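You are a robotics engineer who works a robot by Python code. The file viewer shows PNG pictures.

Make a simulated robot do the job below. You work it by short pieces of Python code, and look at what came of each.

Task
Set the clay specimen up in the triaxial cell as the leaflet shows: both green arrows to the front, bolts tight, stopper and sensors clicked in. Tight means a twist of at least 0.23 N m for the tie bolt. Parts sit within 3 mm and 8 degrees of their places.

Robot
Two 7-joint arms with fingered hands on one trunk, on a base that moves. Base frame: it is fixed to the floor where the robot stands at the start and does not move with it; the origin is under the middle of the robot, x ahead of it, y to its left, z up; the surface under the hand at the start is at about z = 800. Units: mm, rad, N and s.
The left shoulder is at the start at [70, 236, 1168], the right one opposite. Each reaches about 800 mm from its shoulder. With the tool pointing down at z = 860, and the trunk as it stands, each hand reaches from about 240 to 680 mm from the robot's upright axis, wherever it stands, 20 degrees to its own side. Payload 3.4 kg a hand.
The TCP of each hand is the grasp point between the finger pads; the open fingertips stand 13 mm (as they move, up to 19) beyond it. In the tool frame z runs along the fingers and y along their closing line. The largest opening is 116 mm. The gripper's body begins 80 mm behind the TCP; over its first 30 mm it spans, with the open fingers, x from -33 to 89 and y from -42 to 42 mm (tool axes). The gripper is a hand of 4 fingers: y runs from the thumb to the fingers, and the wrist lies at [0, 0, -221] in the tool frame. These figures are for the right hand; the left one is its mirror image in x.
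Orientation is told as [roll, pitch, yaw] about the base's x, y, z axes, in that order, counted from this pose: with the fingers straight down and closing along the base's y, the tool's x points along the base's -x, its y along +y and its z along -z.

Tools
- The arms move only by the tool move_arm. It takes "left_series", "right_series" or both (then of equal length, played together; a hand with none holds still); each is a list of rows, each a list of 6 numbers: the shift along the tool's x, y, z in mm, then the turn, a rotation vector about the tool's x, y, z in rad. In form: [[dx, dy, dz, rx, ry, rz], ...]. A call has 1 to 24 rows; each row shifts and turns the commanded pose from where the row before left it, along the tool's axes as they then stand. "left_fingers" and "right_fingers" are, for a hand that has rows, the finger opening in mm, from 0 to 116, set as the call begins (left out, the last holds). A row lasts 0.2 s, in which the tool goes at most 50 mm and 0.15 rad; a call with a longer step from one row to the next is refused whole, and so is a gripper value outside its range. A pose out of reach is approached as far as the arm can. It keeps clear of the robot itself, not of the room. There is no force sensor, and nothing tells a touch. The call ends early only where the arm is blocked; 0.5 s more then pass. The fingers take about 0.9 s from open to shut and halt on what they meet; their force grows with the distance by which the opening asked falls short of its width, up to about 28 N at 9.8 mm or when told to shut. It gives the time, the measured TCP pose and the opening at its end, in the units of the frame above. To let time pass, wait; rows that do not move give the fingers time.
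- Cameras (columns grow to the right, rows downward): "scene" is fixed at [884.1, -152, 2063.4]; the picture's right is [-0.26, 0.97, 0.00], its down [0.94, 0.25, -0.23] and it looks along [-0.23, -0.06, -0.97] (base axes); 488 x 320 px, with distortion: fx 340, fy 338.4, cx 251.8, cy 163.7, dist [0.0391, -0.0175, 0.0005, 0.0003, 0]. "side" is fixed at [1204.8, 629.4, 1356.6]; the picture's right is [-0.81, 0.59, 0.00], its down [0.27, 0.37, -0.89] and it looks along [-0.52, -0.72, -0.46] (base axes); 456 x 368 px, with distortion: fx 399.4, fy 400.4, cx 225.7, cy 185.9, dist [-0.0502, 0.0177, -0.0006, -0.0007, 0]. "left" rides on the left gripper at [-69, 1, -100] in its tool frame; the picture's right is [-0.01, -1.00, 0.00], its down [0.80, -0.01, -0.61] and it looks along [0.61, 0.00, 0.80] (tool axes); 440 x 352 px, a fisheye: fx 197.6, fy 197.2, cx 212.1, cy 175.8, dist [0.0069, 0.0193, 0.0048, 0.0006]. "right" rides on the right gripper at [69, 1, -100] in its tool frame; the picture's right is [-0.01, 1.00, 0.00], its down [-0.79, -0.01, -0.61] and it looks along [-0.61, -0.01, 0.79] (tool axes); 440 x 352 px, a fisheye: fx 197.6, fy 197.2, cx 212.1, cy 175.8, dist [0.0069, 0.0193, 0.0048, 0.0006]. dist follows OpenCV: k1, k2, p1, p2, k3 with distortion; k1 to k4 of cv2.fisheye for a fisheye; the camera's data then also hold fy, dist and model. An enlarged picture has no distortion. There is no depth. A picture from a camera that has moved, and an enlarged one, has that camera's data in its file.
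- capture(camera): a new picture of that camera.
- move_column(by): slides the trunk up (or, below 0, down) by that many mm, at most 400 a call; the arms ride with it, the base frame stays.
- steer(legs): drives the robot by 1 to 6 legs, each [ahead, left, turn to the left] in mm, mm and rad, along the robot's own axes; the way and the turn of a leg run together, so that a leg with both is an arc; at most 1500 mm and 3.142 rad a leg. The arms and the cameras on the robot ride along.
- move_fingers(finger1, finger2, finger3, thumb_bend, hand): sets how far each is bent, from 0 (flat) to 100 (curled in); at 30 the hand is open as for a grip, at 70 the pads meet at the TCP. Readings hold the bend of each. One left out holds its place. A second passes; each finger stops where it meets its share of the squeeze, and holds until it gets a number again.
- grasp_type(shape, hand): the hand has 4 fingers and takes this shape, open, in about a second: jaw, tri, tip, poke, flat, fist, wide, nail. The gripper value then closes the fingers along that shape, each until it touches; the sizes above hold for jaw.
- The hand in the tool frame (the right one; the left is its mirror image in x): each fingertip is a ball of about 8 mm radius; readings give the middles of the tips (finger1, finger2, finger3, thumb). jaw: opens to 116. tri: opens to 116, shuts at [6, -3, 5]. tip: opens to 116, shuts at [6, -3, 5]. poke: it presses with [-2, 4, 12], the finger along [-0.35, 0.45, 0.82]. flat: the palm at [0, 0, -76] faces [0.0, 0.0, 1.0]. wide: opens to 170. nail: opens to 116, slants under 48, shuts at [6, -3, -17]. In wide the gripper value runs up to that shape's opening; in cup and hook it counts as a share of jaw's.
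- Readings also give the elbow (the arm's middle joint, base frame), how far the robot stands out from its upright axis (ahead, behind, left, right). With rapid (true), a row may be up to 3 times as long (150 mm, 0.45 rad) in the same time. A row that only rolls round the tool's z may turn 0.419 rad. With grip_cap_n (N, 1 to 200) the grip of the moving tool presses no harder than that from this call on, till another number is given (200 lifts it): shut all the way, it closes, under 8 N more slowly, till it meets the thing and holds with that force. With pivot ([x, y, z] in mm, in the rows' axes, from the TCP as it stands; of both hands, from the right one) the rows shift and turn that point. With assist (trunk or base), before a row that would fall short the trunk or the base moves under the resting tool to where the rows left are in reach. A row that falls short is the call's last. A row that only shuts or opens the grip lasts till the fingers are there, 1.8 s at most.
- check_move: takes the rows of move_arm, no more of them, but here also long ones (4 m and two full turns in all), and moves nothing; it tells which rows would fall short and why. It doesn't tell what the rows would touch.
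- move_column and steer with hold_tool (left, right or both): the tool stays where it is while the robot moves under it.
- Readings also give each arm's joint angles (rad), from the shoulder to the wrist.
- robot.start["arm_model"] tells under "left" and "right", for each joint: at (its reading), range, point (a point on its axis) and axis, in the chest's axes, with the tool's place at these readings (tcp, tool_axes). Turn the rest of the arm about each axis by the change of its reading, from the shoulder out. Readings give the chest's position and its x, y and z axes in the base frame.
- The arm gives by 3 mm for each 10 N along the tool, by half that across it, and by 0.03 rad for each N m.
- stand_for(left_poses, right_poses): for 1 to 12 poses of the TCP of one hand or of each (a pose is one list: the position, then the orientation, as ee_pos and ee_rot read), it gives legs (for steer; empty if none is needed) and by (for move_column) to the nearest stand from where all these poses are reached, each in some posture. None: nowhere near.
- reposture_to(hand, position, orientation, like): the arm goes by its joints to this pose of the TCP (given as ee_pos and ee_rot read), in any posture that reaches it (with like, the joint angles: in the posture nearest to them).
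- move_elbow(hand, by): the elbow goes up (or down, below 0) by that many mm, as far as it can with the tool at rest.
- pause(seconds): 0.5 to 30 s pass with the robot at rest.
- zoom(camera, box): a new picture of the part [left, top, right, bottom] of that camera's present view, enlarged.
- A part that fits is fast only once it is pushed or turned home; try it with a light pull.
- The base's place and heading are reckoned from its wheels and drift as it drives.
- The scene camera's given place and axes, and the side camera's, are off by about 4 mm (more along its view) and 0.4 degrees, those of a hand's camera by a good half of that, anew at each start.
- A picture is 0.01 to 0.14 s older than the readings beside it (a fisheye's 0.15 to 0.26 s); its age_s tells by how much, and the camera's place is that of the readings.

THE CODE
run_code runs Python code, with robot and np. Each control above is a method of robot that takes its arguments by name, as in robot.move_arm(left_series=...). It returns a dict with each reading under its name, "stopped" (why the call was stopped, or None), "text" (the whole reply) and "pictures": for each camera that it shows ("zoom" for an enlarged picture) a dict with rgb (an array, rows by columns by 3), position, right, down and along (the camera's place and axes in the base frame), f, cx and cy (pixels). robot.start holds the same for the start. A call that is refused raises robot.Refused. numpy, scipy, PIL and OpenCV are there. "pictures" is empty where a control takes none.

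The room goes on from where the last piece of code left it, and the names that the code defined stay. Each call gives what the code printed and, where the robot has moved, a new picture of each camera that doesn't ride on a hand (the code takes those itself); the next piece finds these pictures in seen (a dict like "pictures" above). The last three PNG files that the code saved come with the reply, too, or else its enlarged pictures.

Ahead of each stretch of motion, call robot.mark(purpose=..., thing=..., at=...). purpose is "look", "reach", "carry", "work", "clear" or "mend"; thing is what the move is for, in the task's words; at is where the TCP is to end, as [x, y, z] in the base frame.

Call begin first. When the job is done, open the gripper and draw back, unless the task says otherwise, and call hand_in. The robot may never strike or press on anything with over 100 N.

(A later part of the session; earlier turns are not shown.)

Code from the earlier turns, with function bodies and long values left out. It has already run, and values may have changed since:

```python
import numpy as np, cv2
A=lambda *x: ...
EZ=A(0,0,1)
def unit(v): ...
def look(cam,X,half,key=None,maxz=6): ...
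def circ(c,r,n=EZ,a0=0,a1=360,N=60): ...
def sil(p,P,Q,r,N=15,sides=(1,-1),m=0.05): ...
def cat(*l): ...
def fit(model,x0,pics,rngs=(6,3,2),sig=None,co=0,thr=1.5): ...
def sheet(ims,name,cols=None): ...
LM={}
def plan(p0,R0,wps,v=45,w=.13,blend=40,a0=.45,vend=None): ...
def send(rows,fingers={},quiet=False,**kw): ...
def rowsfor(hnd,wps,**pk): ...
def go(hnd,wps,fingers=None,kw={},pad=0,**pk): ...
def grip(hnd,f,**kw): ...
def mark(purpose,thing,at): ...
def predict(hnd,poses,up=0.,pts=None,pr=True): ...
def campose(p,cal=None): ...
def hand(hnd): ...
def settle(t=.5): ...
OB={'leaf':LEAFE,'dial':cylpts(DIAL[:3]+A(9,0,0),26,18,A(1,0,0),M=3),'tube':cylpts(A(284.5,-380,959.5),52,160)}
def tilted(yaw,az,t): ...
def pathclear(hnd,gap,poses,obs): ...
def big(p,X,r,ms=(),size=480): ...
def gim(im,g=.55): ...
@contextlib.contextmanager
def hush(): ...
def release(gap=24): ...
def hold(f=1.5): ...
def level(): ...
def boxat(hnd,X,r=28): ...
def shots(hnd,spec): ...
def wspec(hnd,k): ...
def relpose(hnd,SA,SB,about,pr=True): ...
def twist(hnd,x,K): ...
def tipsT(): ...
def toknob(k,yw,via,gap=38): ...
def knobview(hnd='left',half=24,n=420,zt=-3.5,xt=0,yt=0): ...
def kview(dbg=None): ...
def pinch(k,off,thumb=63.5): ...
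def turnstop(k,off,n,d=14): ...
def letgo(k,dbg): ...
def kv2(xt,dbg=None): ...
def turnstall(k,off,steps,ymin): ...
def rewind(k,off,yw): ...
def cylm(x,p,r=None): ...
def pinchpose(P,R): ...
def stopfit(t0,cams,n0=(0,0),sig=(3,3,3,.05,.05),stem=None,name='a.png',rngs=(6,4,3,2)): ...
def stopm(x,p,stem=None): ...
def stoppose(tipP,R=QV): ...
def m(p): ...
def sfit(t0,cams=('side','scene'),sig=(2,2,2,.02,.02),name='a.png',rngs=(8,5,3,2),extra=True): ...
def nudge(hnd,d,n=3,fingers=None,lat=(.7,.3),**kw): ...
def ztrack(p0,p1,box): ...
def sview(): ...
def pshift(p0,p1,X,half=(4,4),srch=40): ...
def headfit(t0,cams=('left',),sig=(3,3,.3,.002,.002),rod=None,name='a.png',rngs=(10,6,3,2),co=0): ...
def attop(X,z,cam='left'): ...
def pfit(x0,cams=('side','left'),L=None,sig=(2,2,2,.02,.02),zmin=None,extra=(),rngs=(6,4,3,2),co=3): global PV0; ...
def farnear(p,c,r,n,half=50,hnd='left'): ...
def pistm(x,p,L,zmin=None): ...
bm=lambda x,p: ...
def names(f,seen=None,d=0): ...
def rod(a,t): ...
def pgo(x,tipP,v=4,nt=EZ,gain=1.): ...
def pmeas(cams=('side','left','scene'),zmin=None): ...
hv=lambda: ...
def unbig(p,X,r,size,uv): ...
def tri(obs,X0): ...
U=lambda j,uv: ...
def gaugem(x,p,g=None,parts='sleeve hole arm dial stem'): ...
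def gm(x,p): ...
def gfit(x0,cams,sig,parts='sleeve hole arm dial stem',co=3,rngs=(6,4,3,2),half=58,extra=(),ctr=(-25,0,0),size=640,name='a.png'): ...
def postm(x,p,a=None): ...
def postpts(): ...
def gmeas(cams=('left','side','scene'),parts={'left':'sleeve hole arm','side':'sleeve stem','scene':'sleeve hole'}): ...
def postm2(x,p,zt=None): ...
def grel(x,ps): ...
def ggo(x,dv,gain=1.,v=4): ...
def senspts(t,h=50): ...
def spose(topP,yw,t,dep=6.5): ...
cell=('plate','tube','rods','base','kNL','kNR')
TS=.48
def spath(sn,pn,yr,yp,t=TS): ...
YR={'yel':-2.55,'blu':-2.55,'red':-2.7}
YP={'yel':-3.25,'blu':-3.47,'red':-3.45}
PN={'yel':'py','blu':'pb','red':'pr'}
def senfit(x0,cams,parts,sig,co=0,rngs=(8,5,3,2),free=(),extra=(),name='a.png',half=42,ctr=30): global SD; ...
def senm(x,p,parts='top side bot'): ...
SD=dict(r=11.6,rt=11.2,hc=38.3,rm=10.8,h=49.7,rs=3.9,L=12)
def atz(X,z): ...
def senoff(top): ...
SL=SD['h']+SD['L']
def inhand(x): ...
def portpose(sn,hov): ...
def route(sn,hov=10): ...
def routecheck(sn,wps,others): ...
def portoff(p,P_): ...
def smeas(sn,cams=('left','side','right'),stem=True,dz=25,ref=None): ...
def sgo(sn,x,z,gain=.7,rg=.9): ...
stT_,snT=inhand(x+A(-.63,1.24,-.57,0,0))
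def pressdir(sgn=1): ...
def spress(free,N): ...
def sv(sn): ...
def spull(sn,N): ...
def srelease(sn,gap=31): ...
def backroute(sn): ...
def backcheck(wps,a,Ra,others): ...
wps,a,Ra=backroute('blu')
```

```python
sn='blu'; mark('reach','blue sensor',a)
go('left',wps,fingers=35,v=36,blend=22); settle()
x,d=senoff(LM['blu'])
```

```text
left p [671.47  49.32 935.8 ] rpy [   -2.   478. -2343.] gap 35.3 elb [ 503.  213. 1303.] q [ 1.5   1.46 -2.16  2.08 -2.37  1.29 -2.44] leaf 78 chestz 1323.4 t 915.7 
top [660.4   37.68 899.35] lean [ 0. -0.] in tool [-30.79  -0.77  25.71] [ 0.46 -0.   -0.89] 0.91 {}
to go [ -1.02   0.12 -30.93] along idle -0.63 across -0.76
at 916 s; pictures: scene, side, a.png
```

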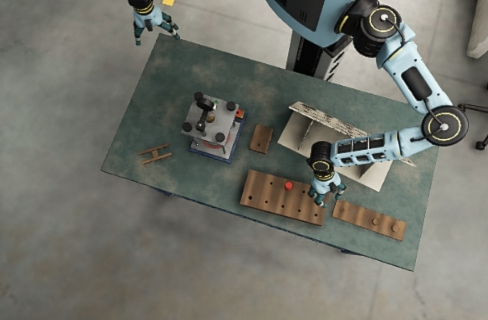

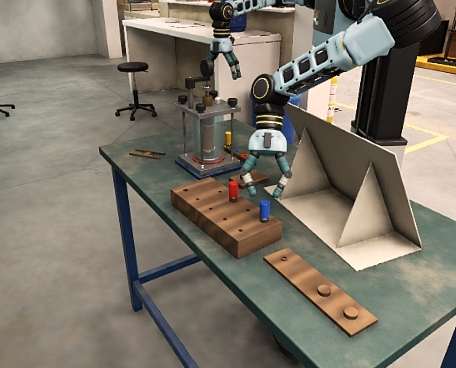

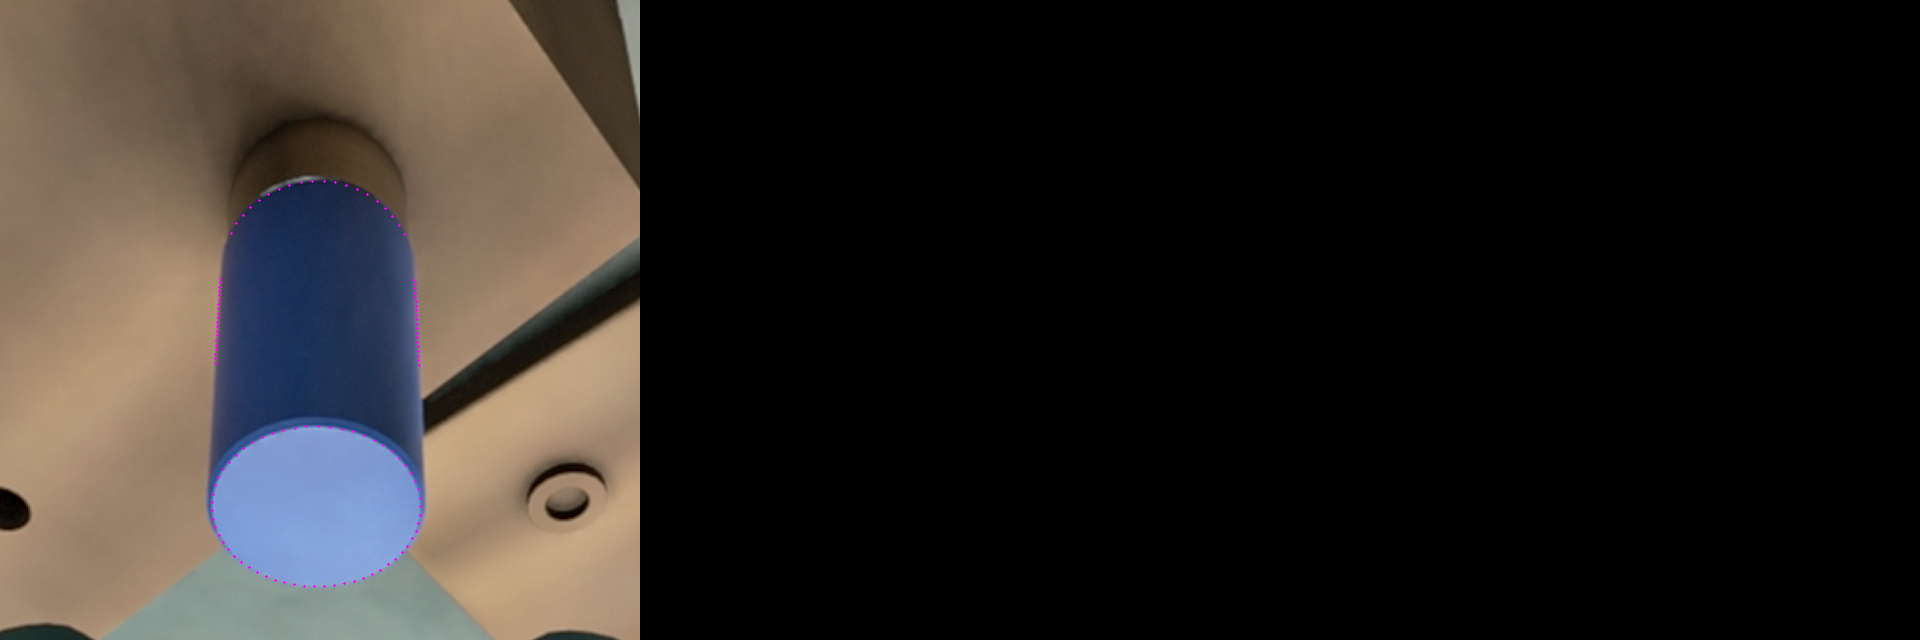

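```python
def spick(sn,d,label):
    global stT_,snT
    nudge('left',d*A(.7,.7,1)+EZ*.2,4); x,d=senoff(LM[sn])
    assert np.linalg.norm(d[:2])<1.5 and abs(d[2])<1.6
    grip('left',11); settle(); print(tipsT())
    mark('carry',label,spose(LM[PN[sn]]+EZ*50,YP[sn],TS)[0])
    e,Q=hand('left'); go('left',[(e+EZ*32,Q)],v=11); settle()
    t0=x[:3]+hand('left')[0]-e
    x,ps=senfit(A(*t0,0,0),('left',),'tfn side col met bot stem',(2,2,2,.04,.04),ctr=36); stT_,snT=inhand(x); return x
x=spick('blu',d,'blue sensor')
wps=route('blu'); routecheck('blu',wps,('red','yel'))
print(pathclear('left',20,[portpose('blu',h_) for h_ in(10,0,-8,-15)],{n_:OB[n_] for n_ in cell+('yel',)}))
print(pathclear('left',29,[portpose('blu',h_) for h_ in(-12,)],{n_:OB[n_] for n_ in cell+('yel',)}))
```

```text
left p [669.87  49.21 905.6 ] rpy [   -2.   478. -2343.] gap 35.3 elb [ 517.  198. 1296.] q [ 1.43  1.37 -2.19  2.   -2.41  1.22 -2.37] leaf 61 chestz 1323.5 t 917.5 
top [659.79  38.99 900.11] lean [0. 0.] in tool [-14.76  -0.27  -1.63] [ 0.46 -0.   -0.89] 0.91 {}
to go [0.54 0.92 0.71] along idle 1.04 across -0.26
left p [669.97  49.31 905.4 ] rpy [   -2.   478. -2343.] gap 19.7 elb [ 517.  198. 1295.] q [ 1.43  1.38 -2.19  2.   -2.41  1.22 -2.37] leaf 61 chestz 1323.4 t 919.1 
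[[-18.7, 16.3, 3.4], [18.8, 5.2, 0.2], [18.5, -4.8, 0.0], [-18.7, -15.6, 2.6]]
left p [670.78  47.21 936.5 ] rpy [    0.   478. -2342.] gap 18.5 elb [ 503.  213. 1302.] q [ 1.48  1.46 -2.14  2.09 -2.37  1.29 -2.44] leaf 76 chestz 1323.4 t 921.0 
top [660.06  37.64 931.63] lean [ 16. -24.] in tool [-14.86   0.47  -2.52] [ 0.46  0.03 -0.89] 0.88 {}
{'plate': 19.6, 'tube': 10.2, 'rods': 12.4, 'base': 64.1, 'kNL': 35.8, 'kNR': 49.0, 'leaf': 32.5, 'LEAF': 32.5, 'kFL': 59.2, 'dial': 99.7, 'red': 30.6, 'yel': 18.3}
   body {'plate': 82, 'tube': 44, 'rods': 63, 'base': 28, 'kNL': 102, 'kNR': 118, 'leaf': 95, 'LEAF': 95, 'kFL': 130, 'dial': 184, 'red': 26, 'yel': 27}
min clr 32 end clr 72 err 0.0 elb [ 520. -138. 1217.] q [ 1.22  0.02 -1.99  1.7  -2.43  1.45 -2.55]
21 every row is in reach
left fingertips at the last pose, as now bent (base frame): [[405.0, -398.0, 894.0], [439.0, -398.0, 915.0], [442.0, -389.0, 915.0], [416.0, -368.0, 895.0]]
{'plate': (18.3, [45.0, 0.0, -99.0]), 'tube': (10.2, [19.0, -18.0, 5.0]), 'rods': (12.4, [19.0, -54.0, -38.0]), 'base': (43.0, [-19.0, -18.0, 5.0]), 'kNL': (35.8, [23.0, -32.0, -86.0]), 'kNR': (49.0, [45.0, 0.0, -99.0]), 'yel': (7.2, [-19.0, 30.0, -9.0])}
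{'plate': (18.3, [45.0, 0.0, -99.0]), 'tube': (9.6, [19.0, -22.0, 5.0]), 'rods': (11.9, [19.0, -56.0, -38.0]), 'base': (44.5, [-19.0, -22.0, 5.0]), 'kNL': (43.9, [23.0, -32.0, -113.0]), 'kNR': (52.6, [45.0, 0.0, -99.0]), 'yel': (6.0, [-19.0, 34.0, -9.0])}
at 922 s; pictures: scene, side, a.png
```

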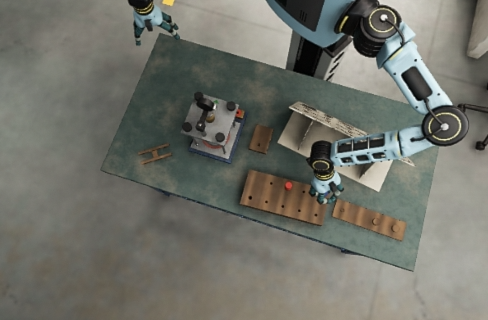

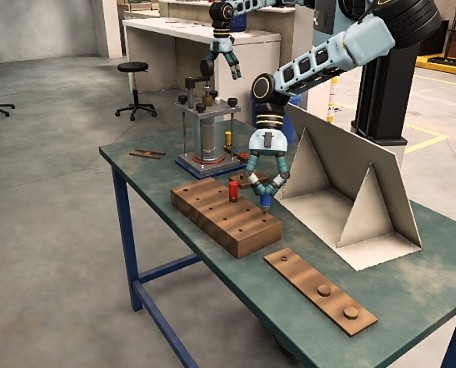

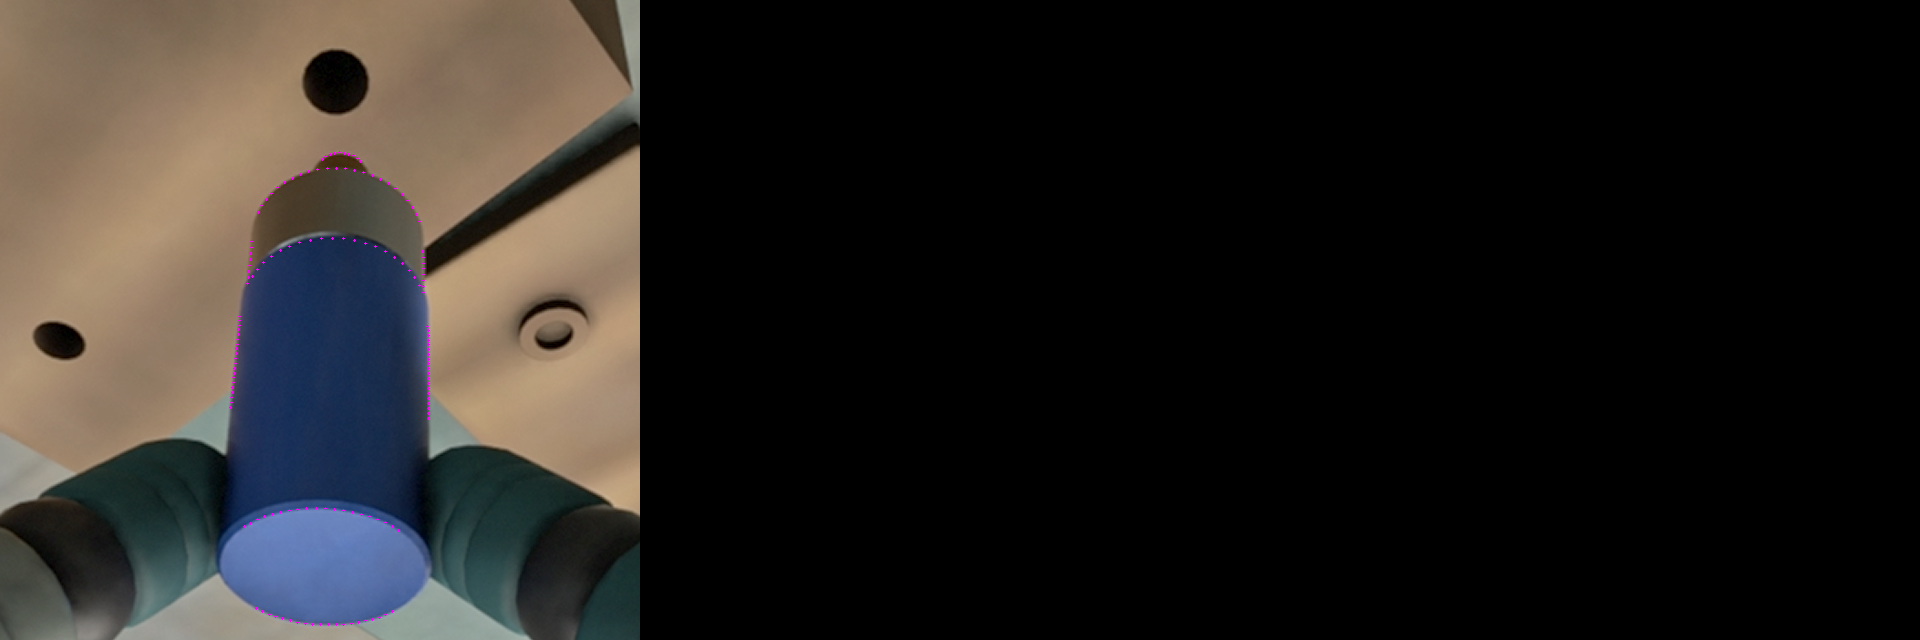

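```python
snT=unit(snT*A(1,.55,1)); wps=route('blu')
go('left',wps,v=32,blend=28); settle()
x=smeas('blu')
```

```text
left p [ 426.77 -387.44  905.7 ] rpy [  18.  472. 2819.] gap 18.2 elb [ 522. -146. 1231.] q [ 1.27 -0.   -2.04  1.71 -2.38  1.42 -2.51] leaf 82 chestz 1324.7 t 927.0 
   left [-0.99  0.09 -0.68] 0.68   side [-0.24  0.31 -0.24] 0.79   right [0.23 0.5  0.61] 0.3
tip-port [-1.72  1.64 11.  ] top-port [-3.4   1.23 74.08] lean [-27.  -7.] 0.53
at 928 s; pictures: scene, side, a.png
```

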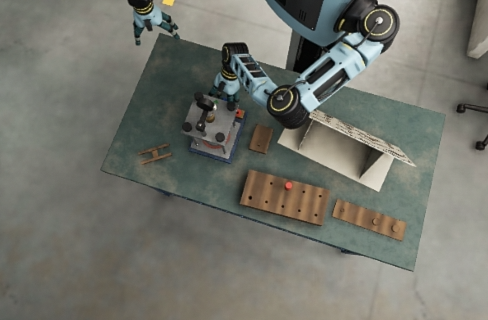

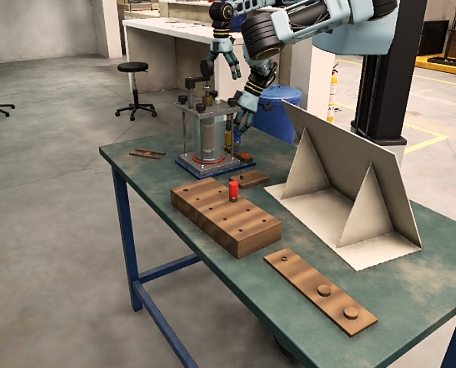

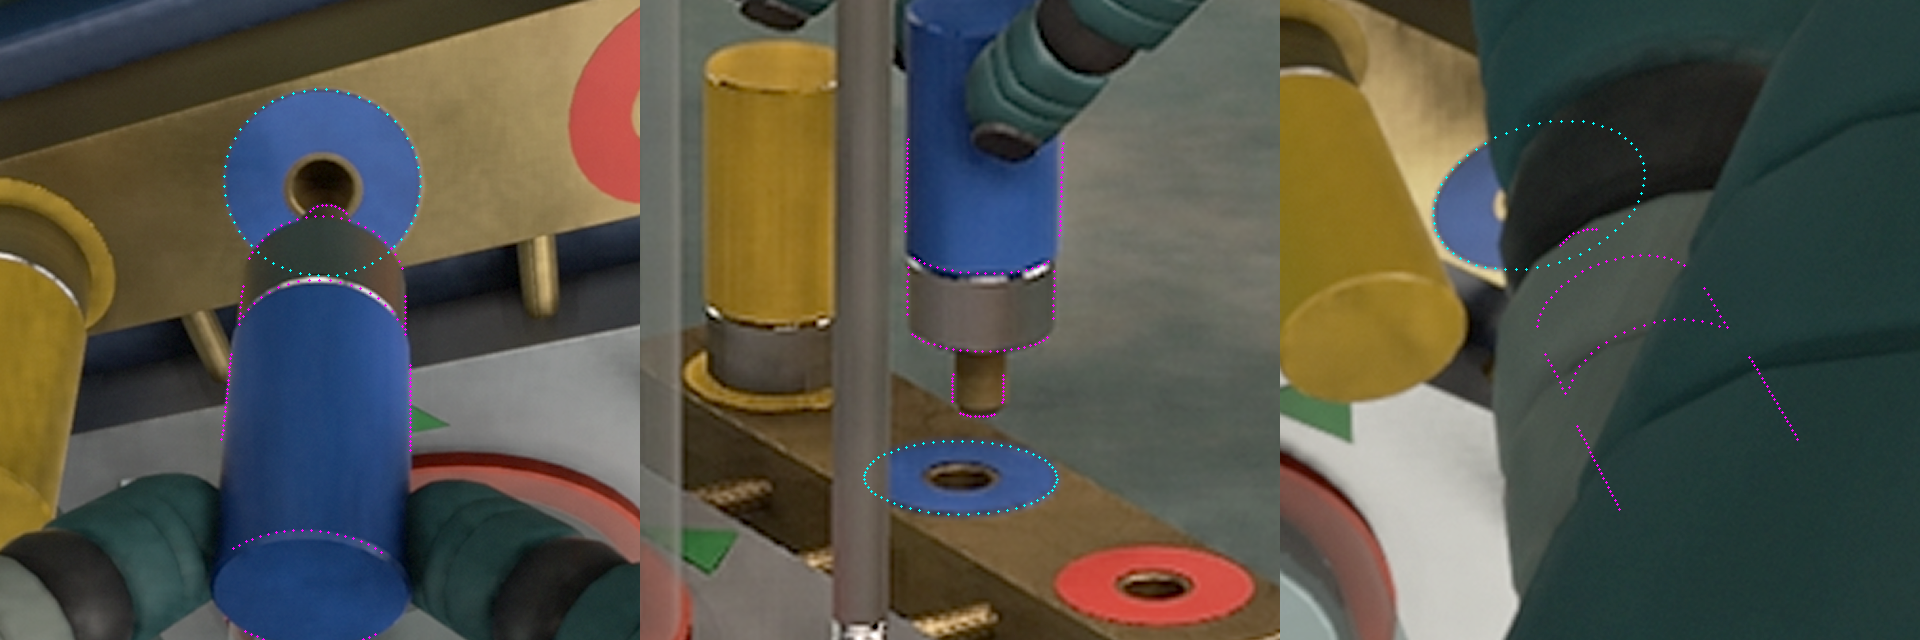

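```python
def smeas(sn,cams=('left','side'),stem=True,dz=25):
    P_=LM[PN[sn]]; e,Q=hand('left'); n=Q@snT; t0=e+Q@stT_; ps=[look(c,P_+EZ*dz,48) for c in cams]; OFF={}
    for p in ps: OFF[id(p)],q=portoff(p,P_); print('  ',p['cam'],OFF[id(p)].round(2),q,end='')
    def mm(x,p):
        y=A(*(x[:3]+OFF[id(p)]),*x[3:5]); t=y[:3]; n=unit(A(y[3],y[4],1)); l=[senm(y,p,'side col met bot'+(' stem' if stem else ''))]
        if p['cam']=='left': l+=[sil(p,t-n*13,t-n*20,SD['r'],N=8)]
        return cat(*l)
    x,i=fit(mm,[*t0,n[0],n[1]],ps,sig=(2,2,2,.02,.02),co=0,rngs=(12,7,4,2,2)); n=unit(A(x[3],x[4],1))
    print('\ntip-port',(x[:3]-n*SL-P_).round(2),'top-port',(x[:3]-P_).round(2),'lean',(x[3:]*1e3).round(0),i['inl'])
    sheet([gim(np.asarray(big(p,P_+EZ*dz,48,[mm(x,p),circ(P_+OFF[id(p)],14.5),circ(x[:3]+OFF[id(p)],SD['rt'],n)],640)),.7) for p in ps],'a.png',3)
    global OFFL; OFFL=OFF[id(ps[0])]; return x
x=smeas('blu')
```

```text
left [-0.99  0.09 -0.68] 0.69   side [-0.27  0.34 -0.24] 0.79
tip-port [-2.14  1.53 11.11] top-port [-2.32  1.19 74.21] lean [-3. -5.] 0.82
at 928 s; pictures: a.png
```

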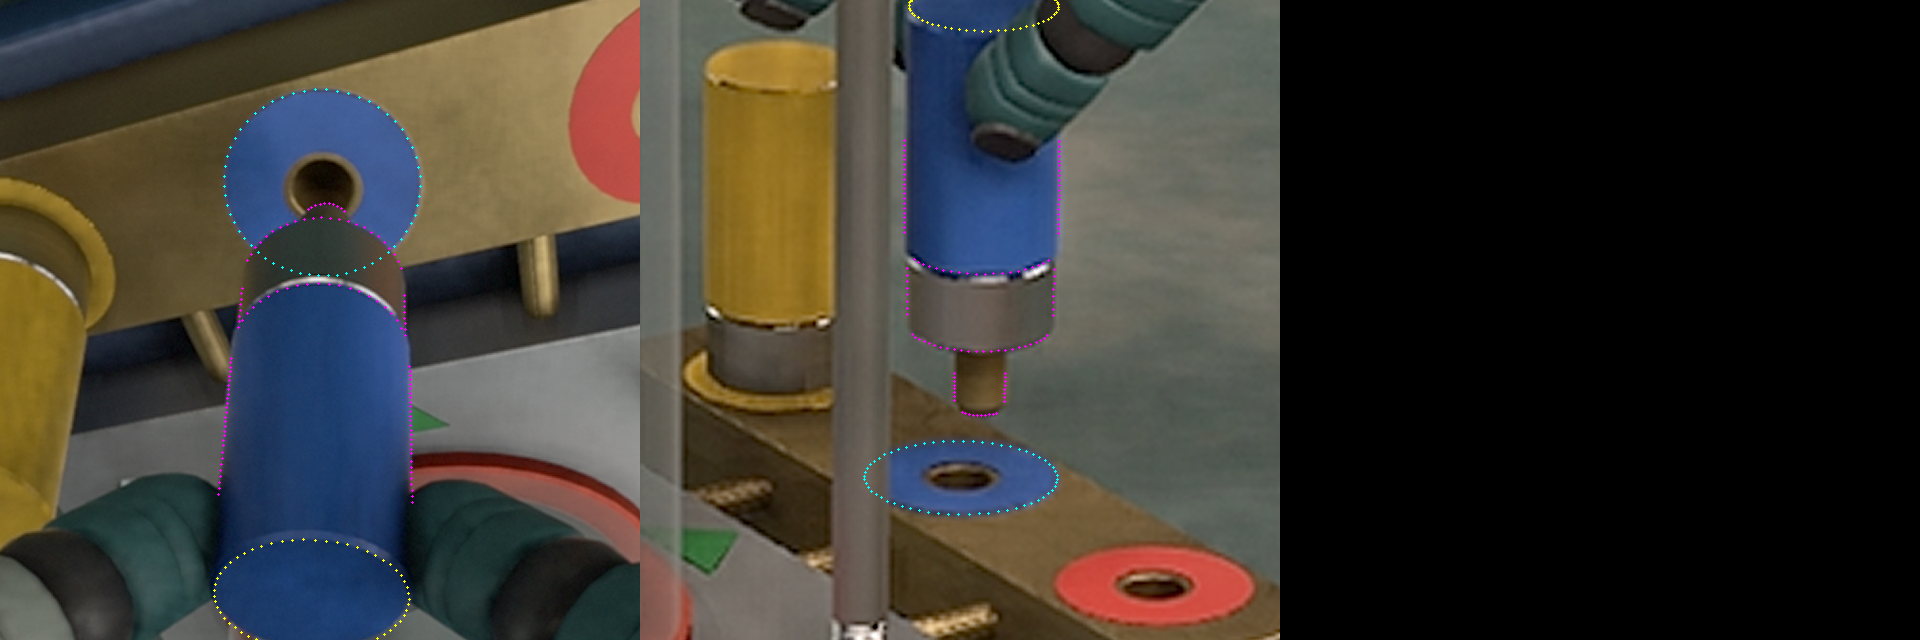

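```python
stT_,snT=inhand(x+A(*OFFL,0,0))
mark('work','blue sensor',portpose('blu',-13)[0])
z0=x[2]; sgo('blu',x,-4,gain=.8,rg=0); x=smeas('blu',stem=False); print(z0-x[2])
```

```text
left p [ 429.59 -390.62  891.8 ] rpy [  17.  469. 2815.] gap 17.8 elb [ 517. -148. 1224.] q [ 1.24 -0.02 -2.06  1.66 -2.4   1.39 -2.51] leaf 74 chestz 1324.9 t 929.1 
   left [-0.1  -0.23 -0.01] 0.57   side [-0.23  0.32 -0.28] 0.78
tip-port [-0.49 -0.42 -3.47] top-port [-0.72  0.88 59.62] lean [-4. 21.] 0.84
14.593111402558634
at 930 s; pictures: scene, side, a.png
```

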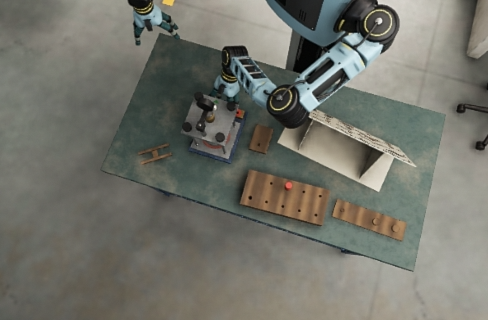

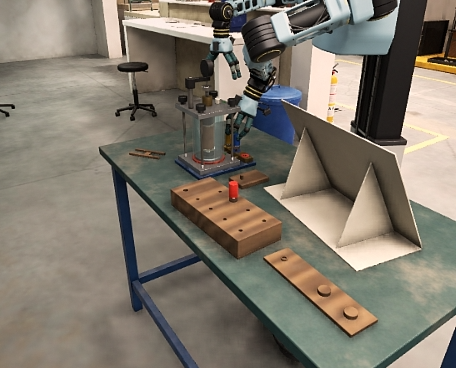

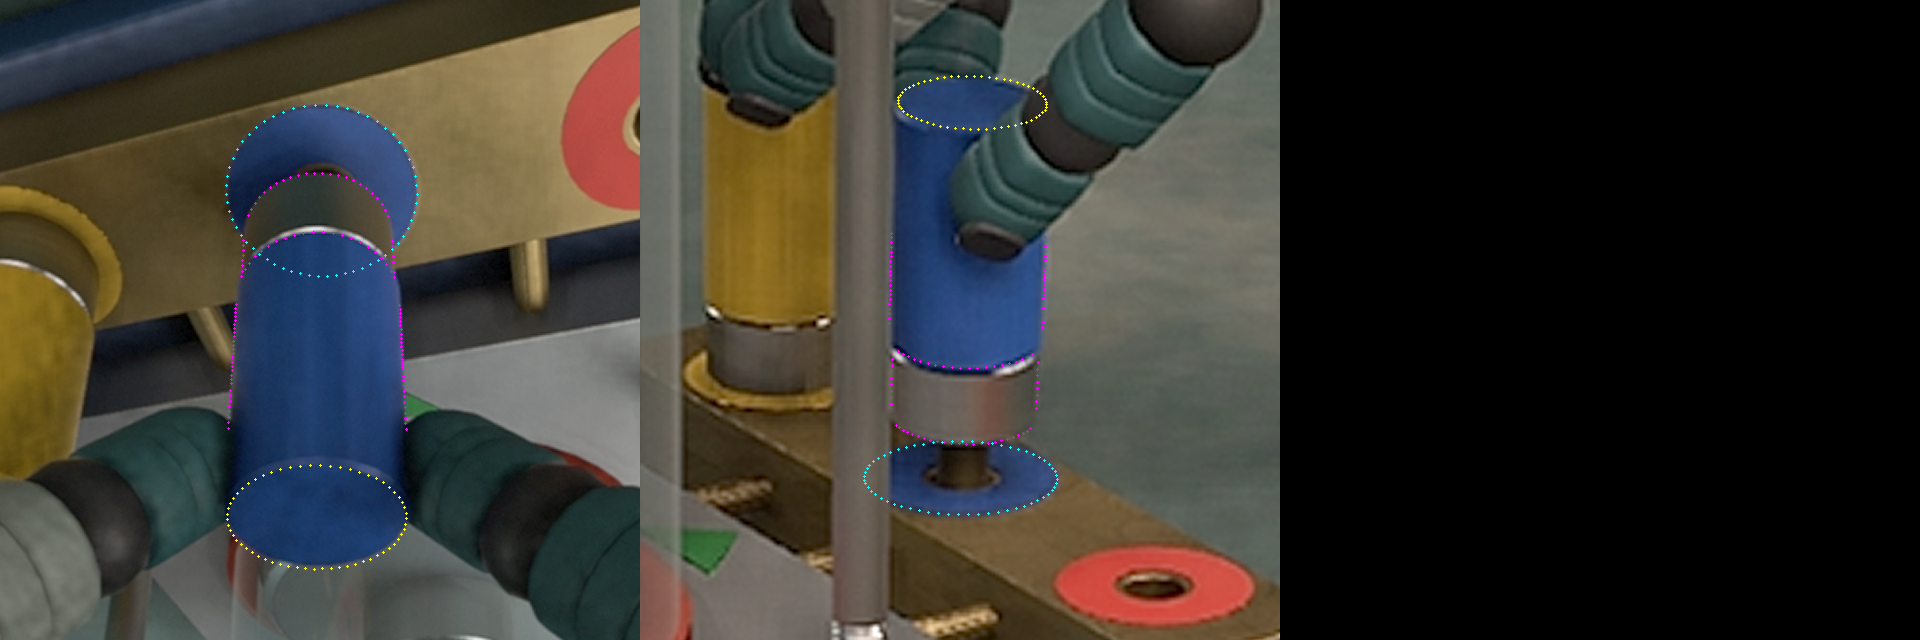

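```python
def spress(sn,x,N):
    P_=LM[PN[sn]]; e,Q=hand('left'); d1=(P_+EZ*50.3-x[:3])*A(.7,.7,1); d2=pressdir()*N
    rows=[[*map(float,v@Q),0,0,0] for v in(d1*.3,d1*.4,d1*.3,d2*.4,d2*.4,d2*.2)]; send({'left':rows},{}); settle(); print('asked',(d1+d2).round(1),'went',(hand('left')[0]-e).round(1))
spress('blu',x,21); x=smeas('blu',stem=False)
```

```text
left p [ 428.19 -390.03  880.9 ] rpy [  15.  467. 2815.] gap 18.3 elb [ 511. -148. 1220.] q [ 1.22 -0.03 -2.07  1.62 -2.41  1.36 -2.52] leaf 70 chestz 1325.5 t 931.0 
asked [  1.7  -1.1 -15. ] went [ -0.6  -0.3 -10.5]
   left [-0.62  0.43 -0.61] 0.53   side [-0.2   0.37 -0.43] 0.39
tip-port [  0.32  -0.37 -13.73] top-port [-0.41  0.64 49.36] lean [-11.  16.] 0.61
at 932 s; pictures: scene, side, a.png
```

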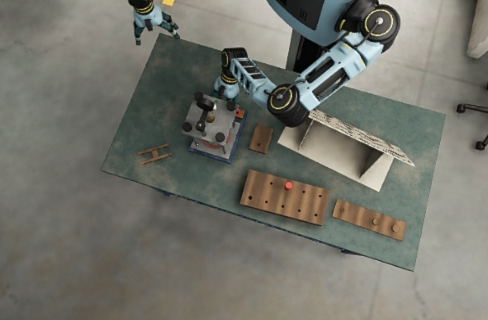

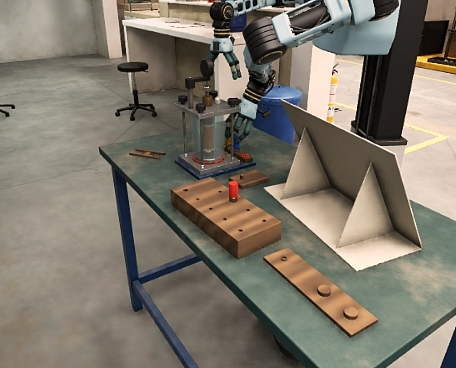

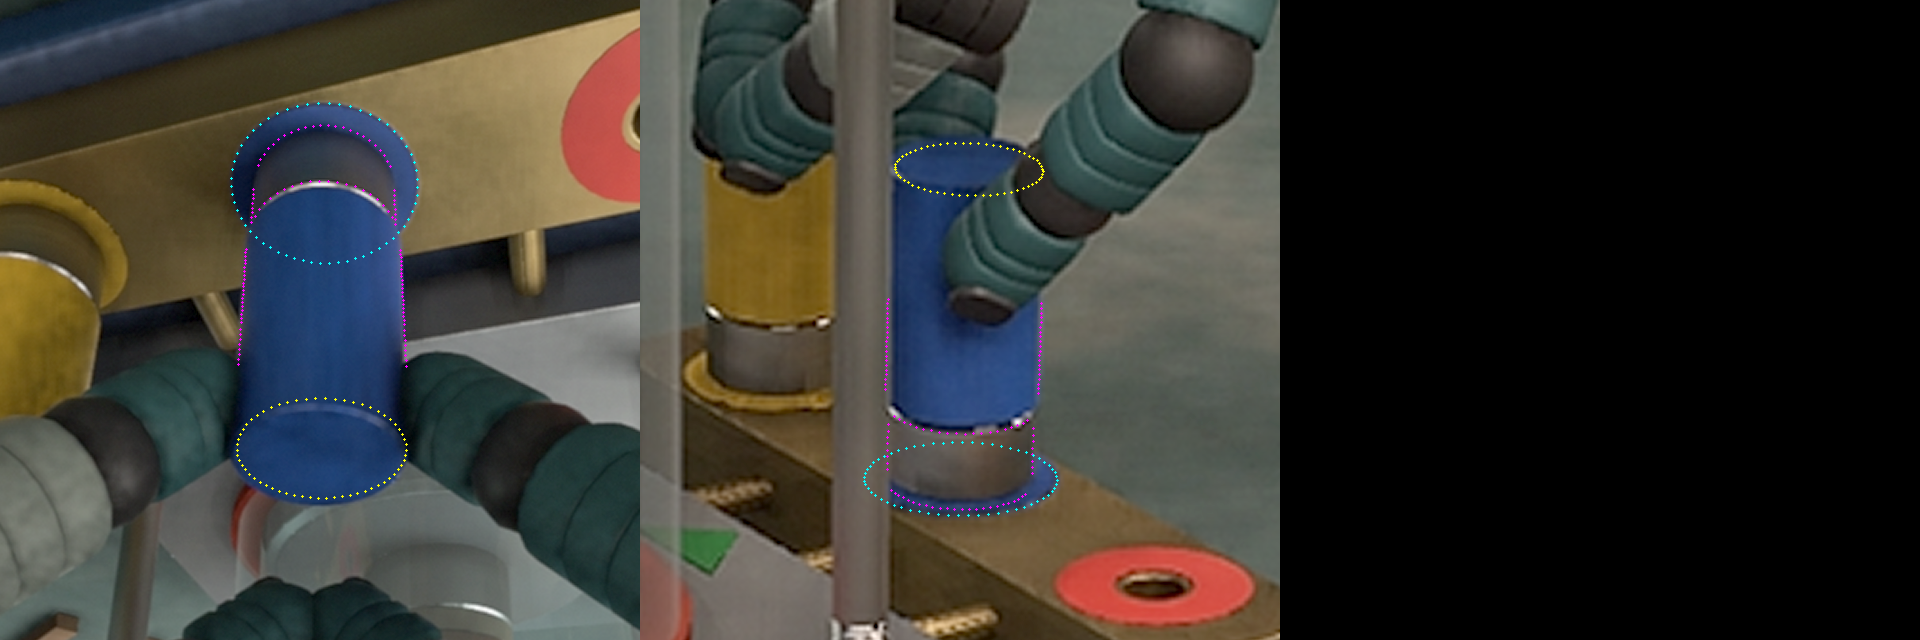

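```python
s_=spull('blu',25)
assert abs(s_[1])<.4
mark('clear','blue sensor',hand('left')[0]+A(-25,10,35))
x=srelease('blu',29)
```

```text
left p [ 428.69 -390.03  883.  ] rpy [  16.  468. 2816.] gap 17.9 elb [ 514. -150. 1221.] q [ 1.23 -0.02 -2.08  1.63 -2.41  1.37 -2.51] leaf 72 chestz 1325.7 t 932.4 
sensor moved (right, down) (array([ 0.05, -0.03]), 0.99) hand [ 0.5 -0.1  2. ]
left p [ 429.19 -391.22  881.8 ] rpy [  18.  470. 2819.] gap 29.3 elb [ 514. -150. 1222.] q [ 1.23 -0.02 -2.08  1.63 -2.41  1.37 -2.51] leaf 72 chestz 1326.0 t 934.3 
hand sprang by (camera) [-0.22 -0.71 -0.37] (readings) [ 0.41 -1.1  -1.3 ]
   left [-0.28  0.55 -0.37] 0.53   side [-0.21  0.36 -0.39] 0.41
tip-port [  0.92  -0.21 -13.77] top-port [-1.    0.56 49.3 ] lean [-30.  12.] 0.68
at 935 s; pictures: scene, side, b.png, z.png, a.png
```

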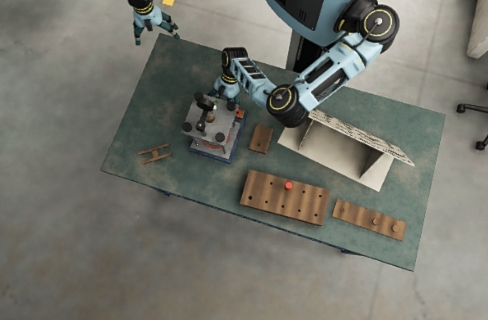

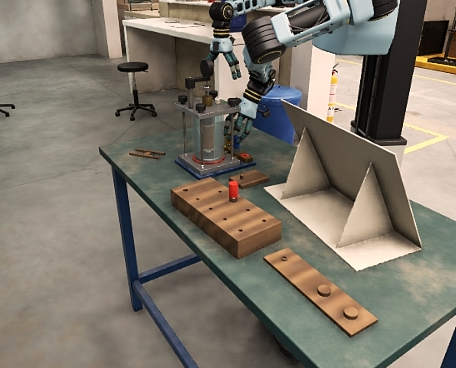

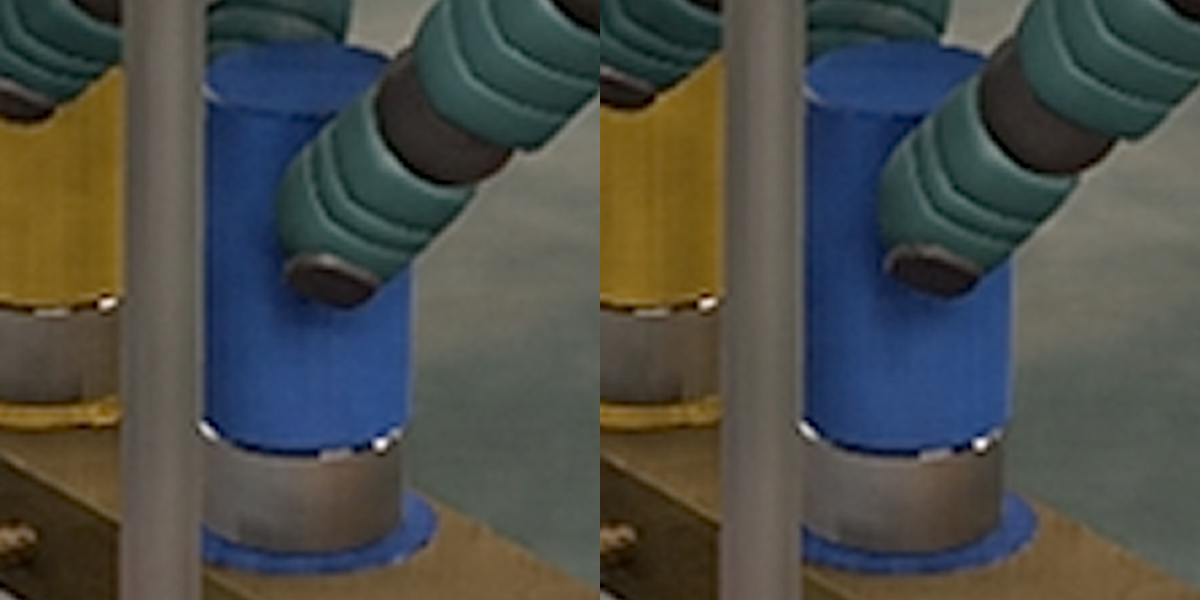

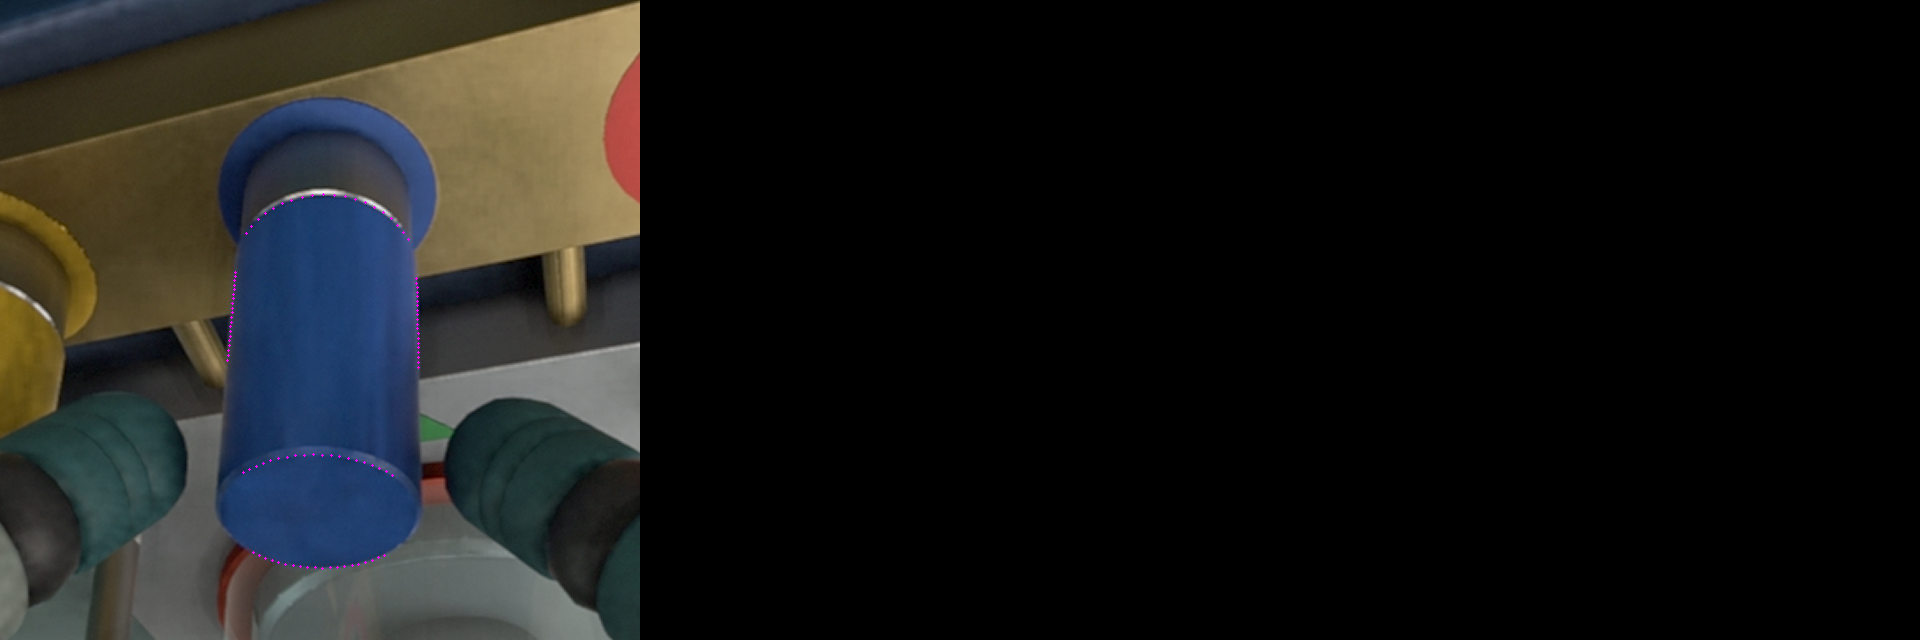

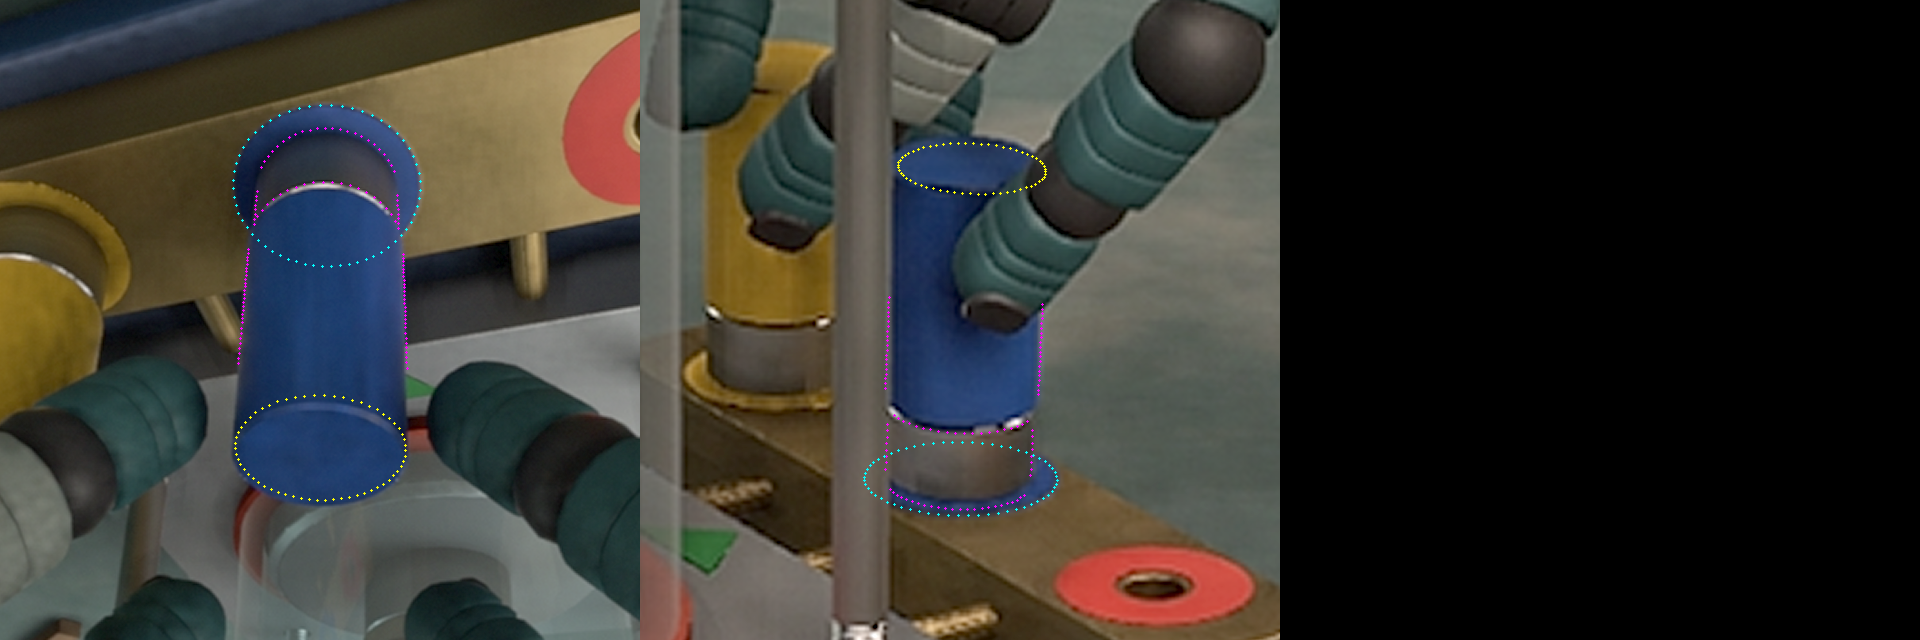

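```python
mark('work','blue sensor',hand('left')[0]+EZ*2.5)
a0=sv('blu'); grip('left',11); settle()
s_=spull('blu',9.5)
assert abs(s_[1])<.4
mark('clear','blue sensor',hand('left')[0]+A(-25,10,35))
x=srelease('blu',29)
```

```text
left p [ 429.19 -389.92  882.7 ] rpy [  18.  471. 2817.] gap 18.6 elb [ 514. -150. 1221.] q [ 1.23 -0.02 -2.08  1.63 -2.41  1.37 -2.51] leaf 72 chestz 1326.0 t 936.2 
left p [ 429.28 -388.62  882.7 ] rpy [  17.  471. 2818.] gap 17.2 elb [ 514. -151. 1222.] q [ 1.23 -0.03 -2.08  1.64 -2.42  1.37 -2.5 ] leaf 73 chestz 1326.5 t 937.9 
sensor moved (right, down) (array([ 0.06, -0.02]), 1.0) hand [0.2 1.3 0. ]
left p [ 428.38 -388.83  885.2 ] rpy [  18.  471. 2816.] gap 30.2 elb [ 515. -150. 1223.] q [ 1.23 -0.02 -2.07  1.64 -2.41  1.38 -2.5 ] leaf 73 chestz 1326.4 t 939.8 
hand sprang by (camera) [-1.14 -0.5   0.9 ] (readings) [-0.8 -0.2  2.3]
   left [ 0.15  1.37 -0.28] 0.53   side [-0.14  0.35 -0.45] 0.4
tip-port [  0.13   0.34 -12.1 ] top-port [-0.8   0.23 50.99] lean [-15.  -2.] 0.71
at 940 s; pictures: scene, side, b.png, z.png, a.png
```

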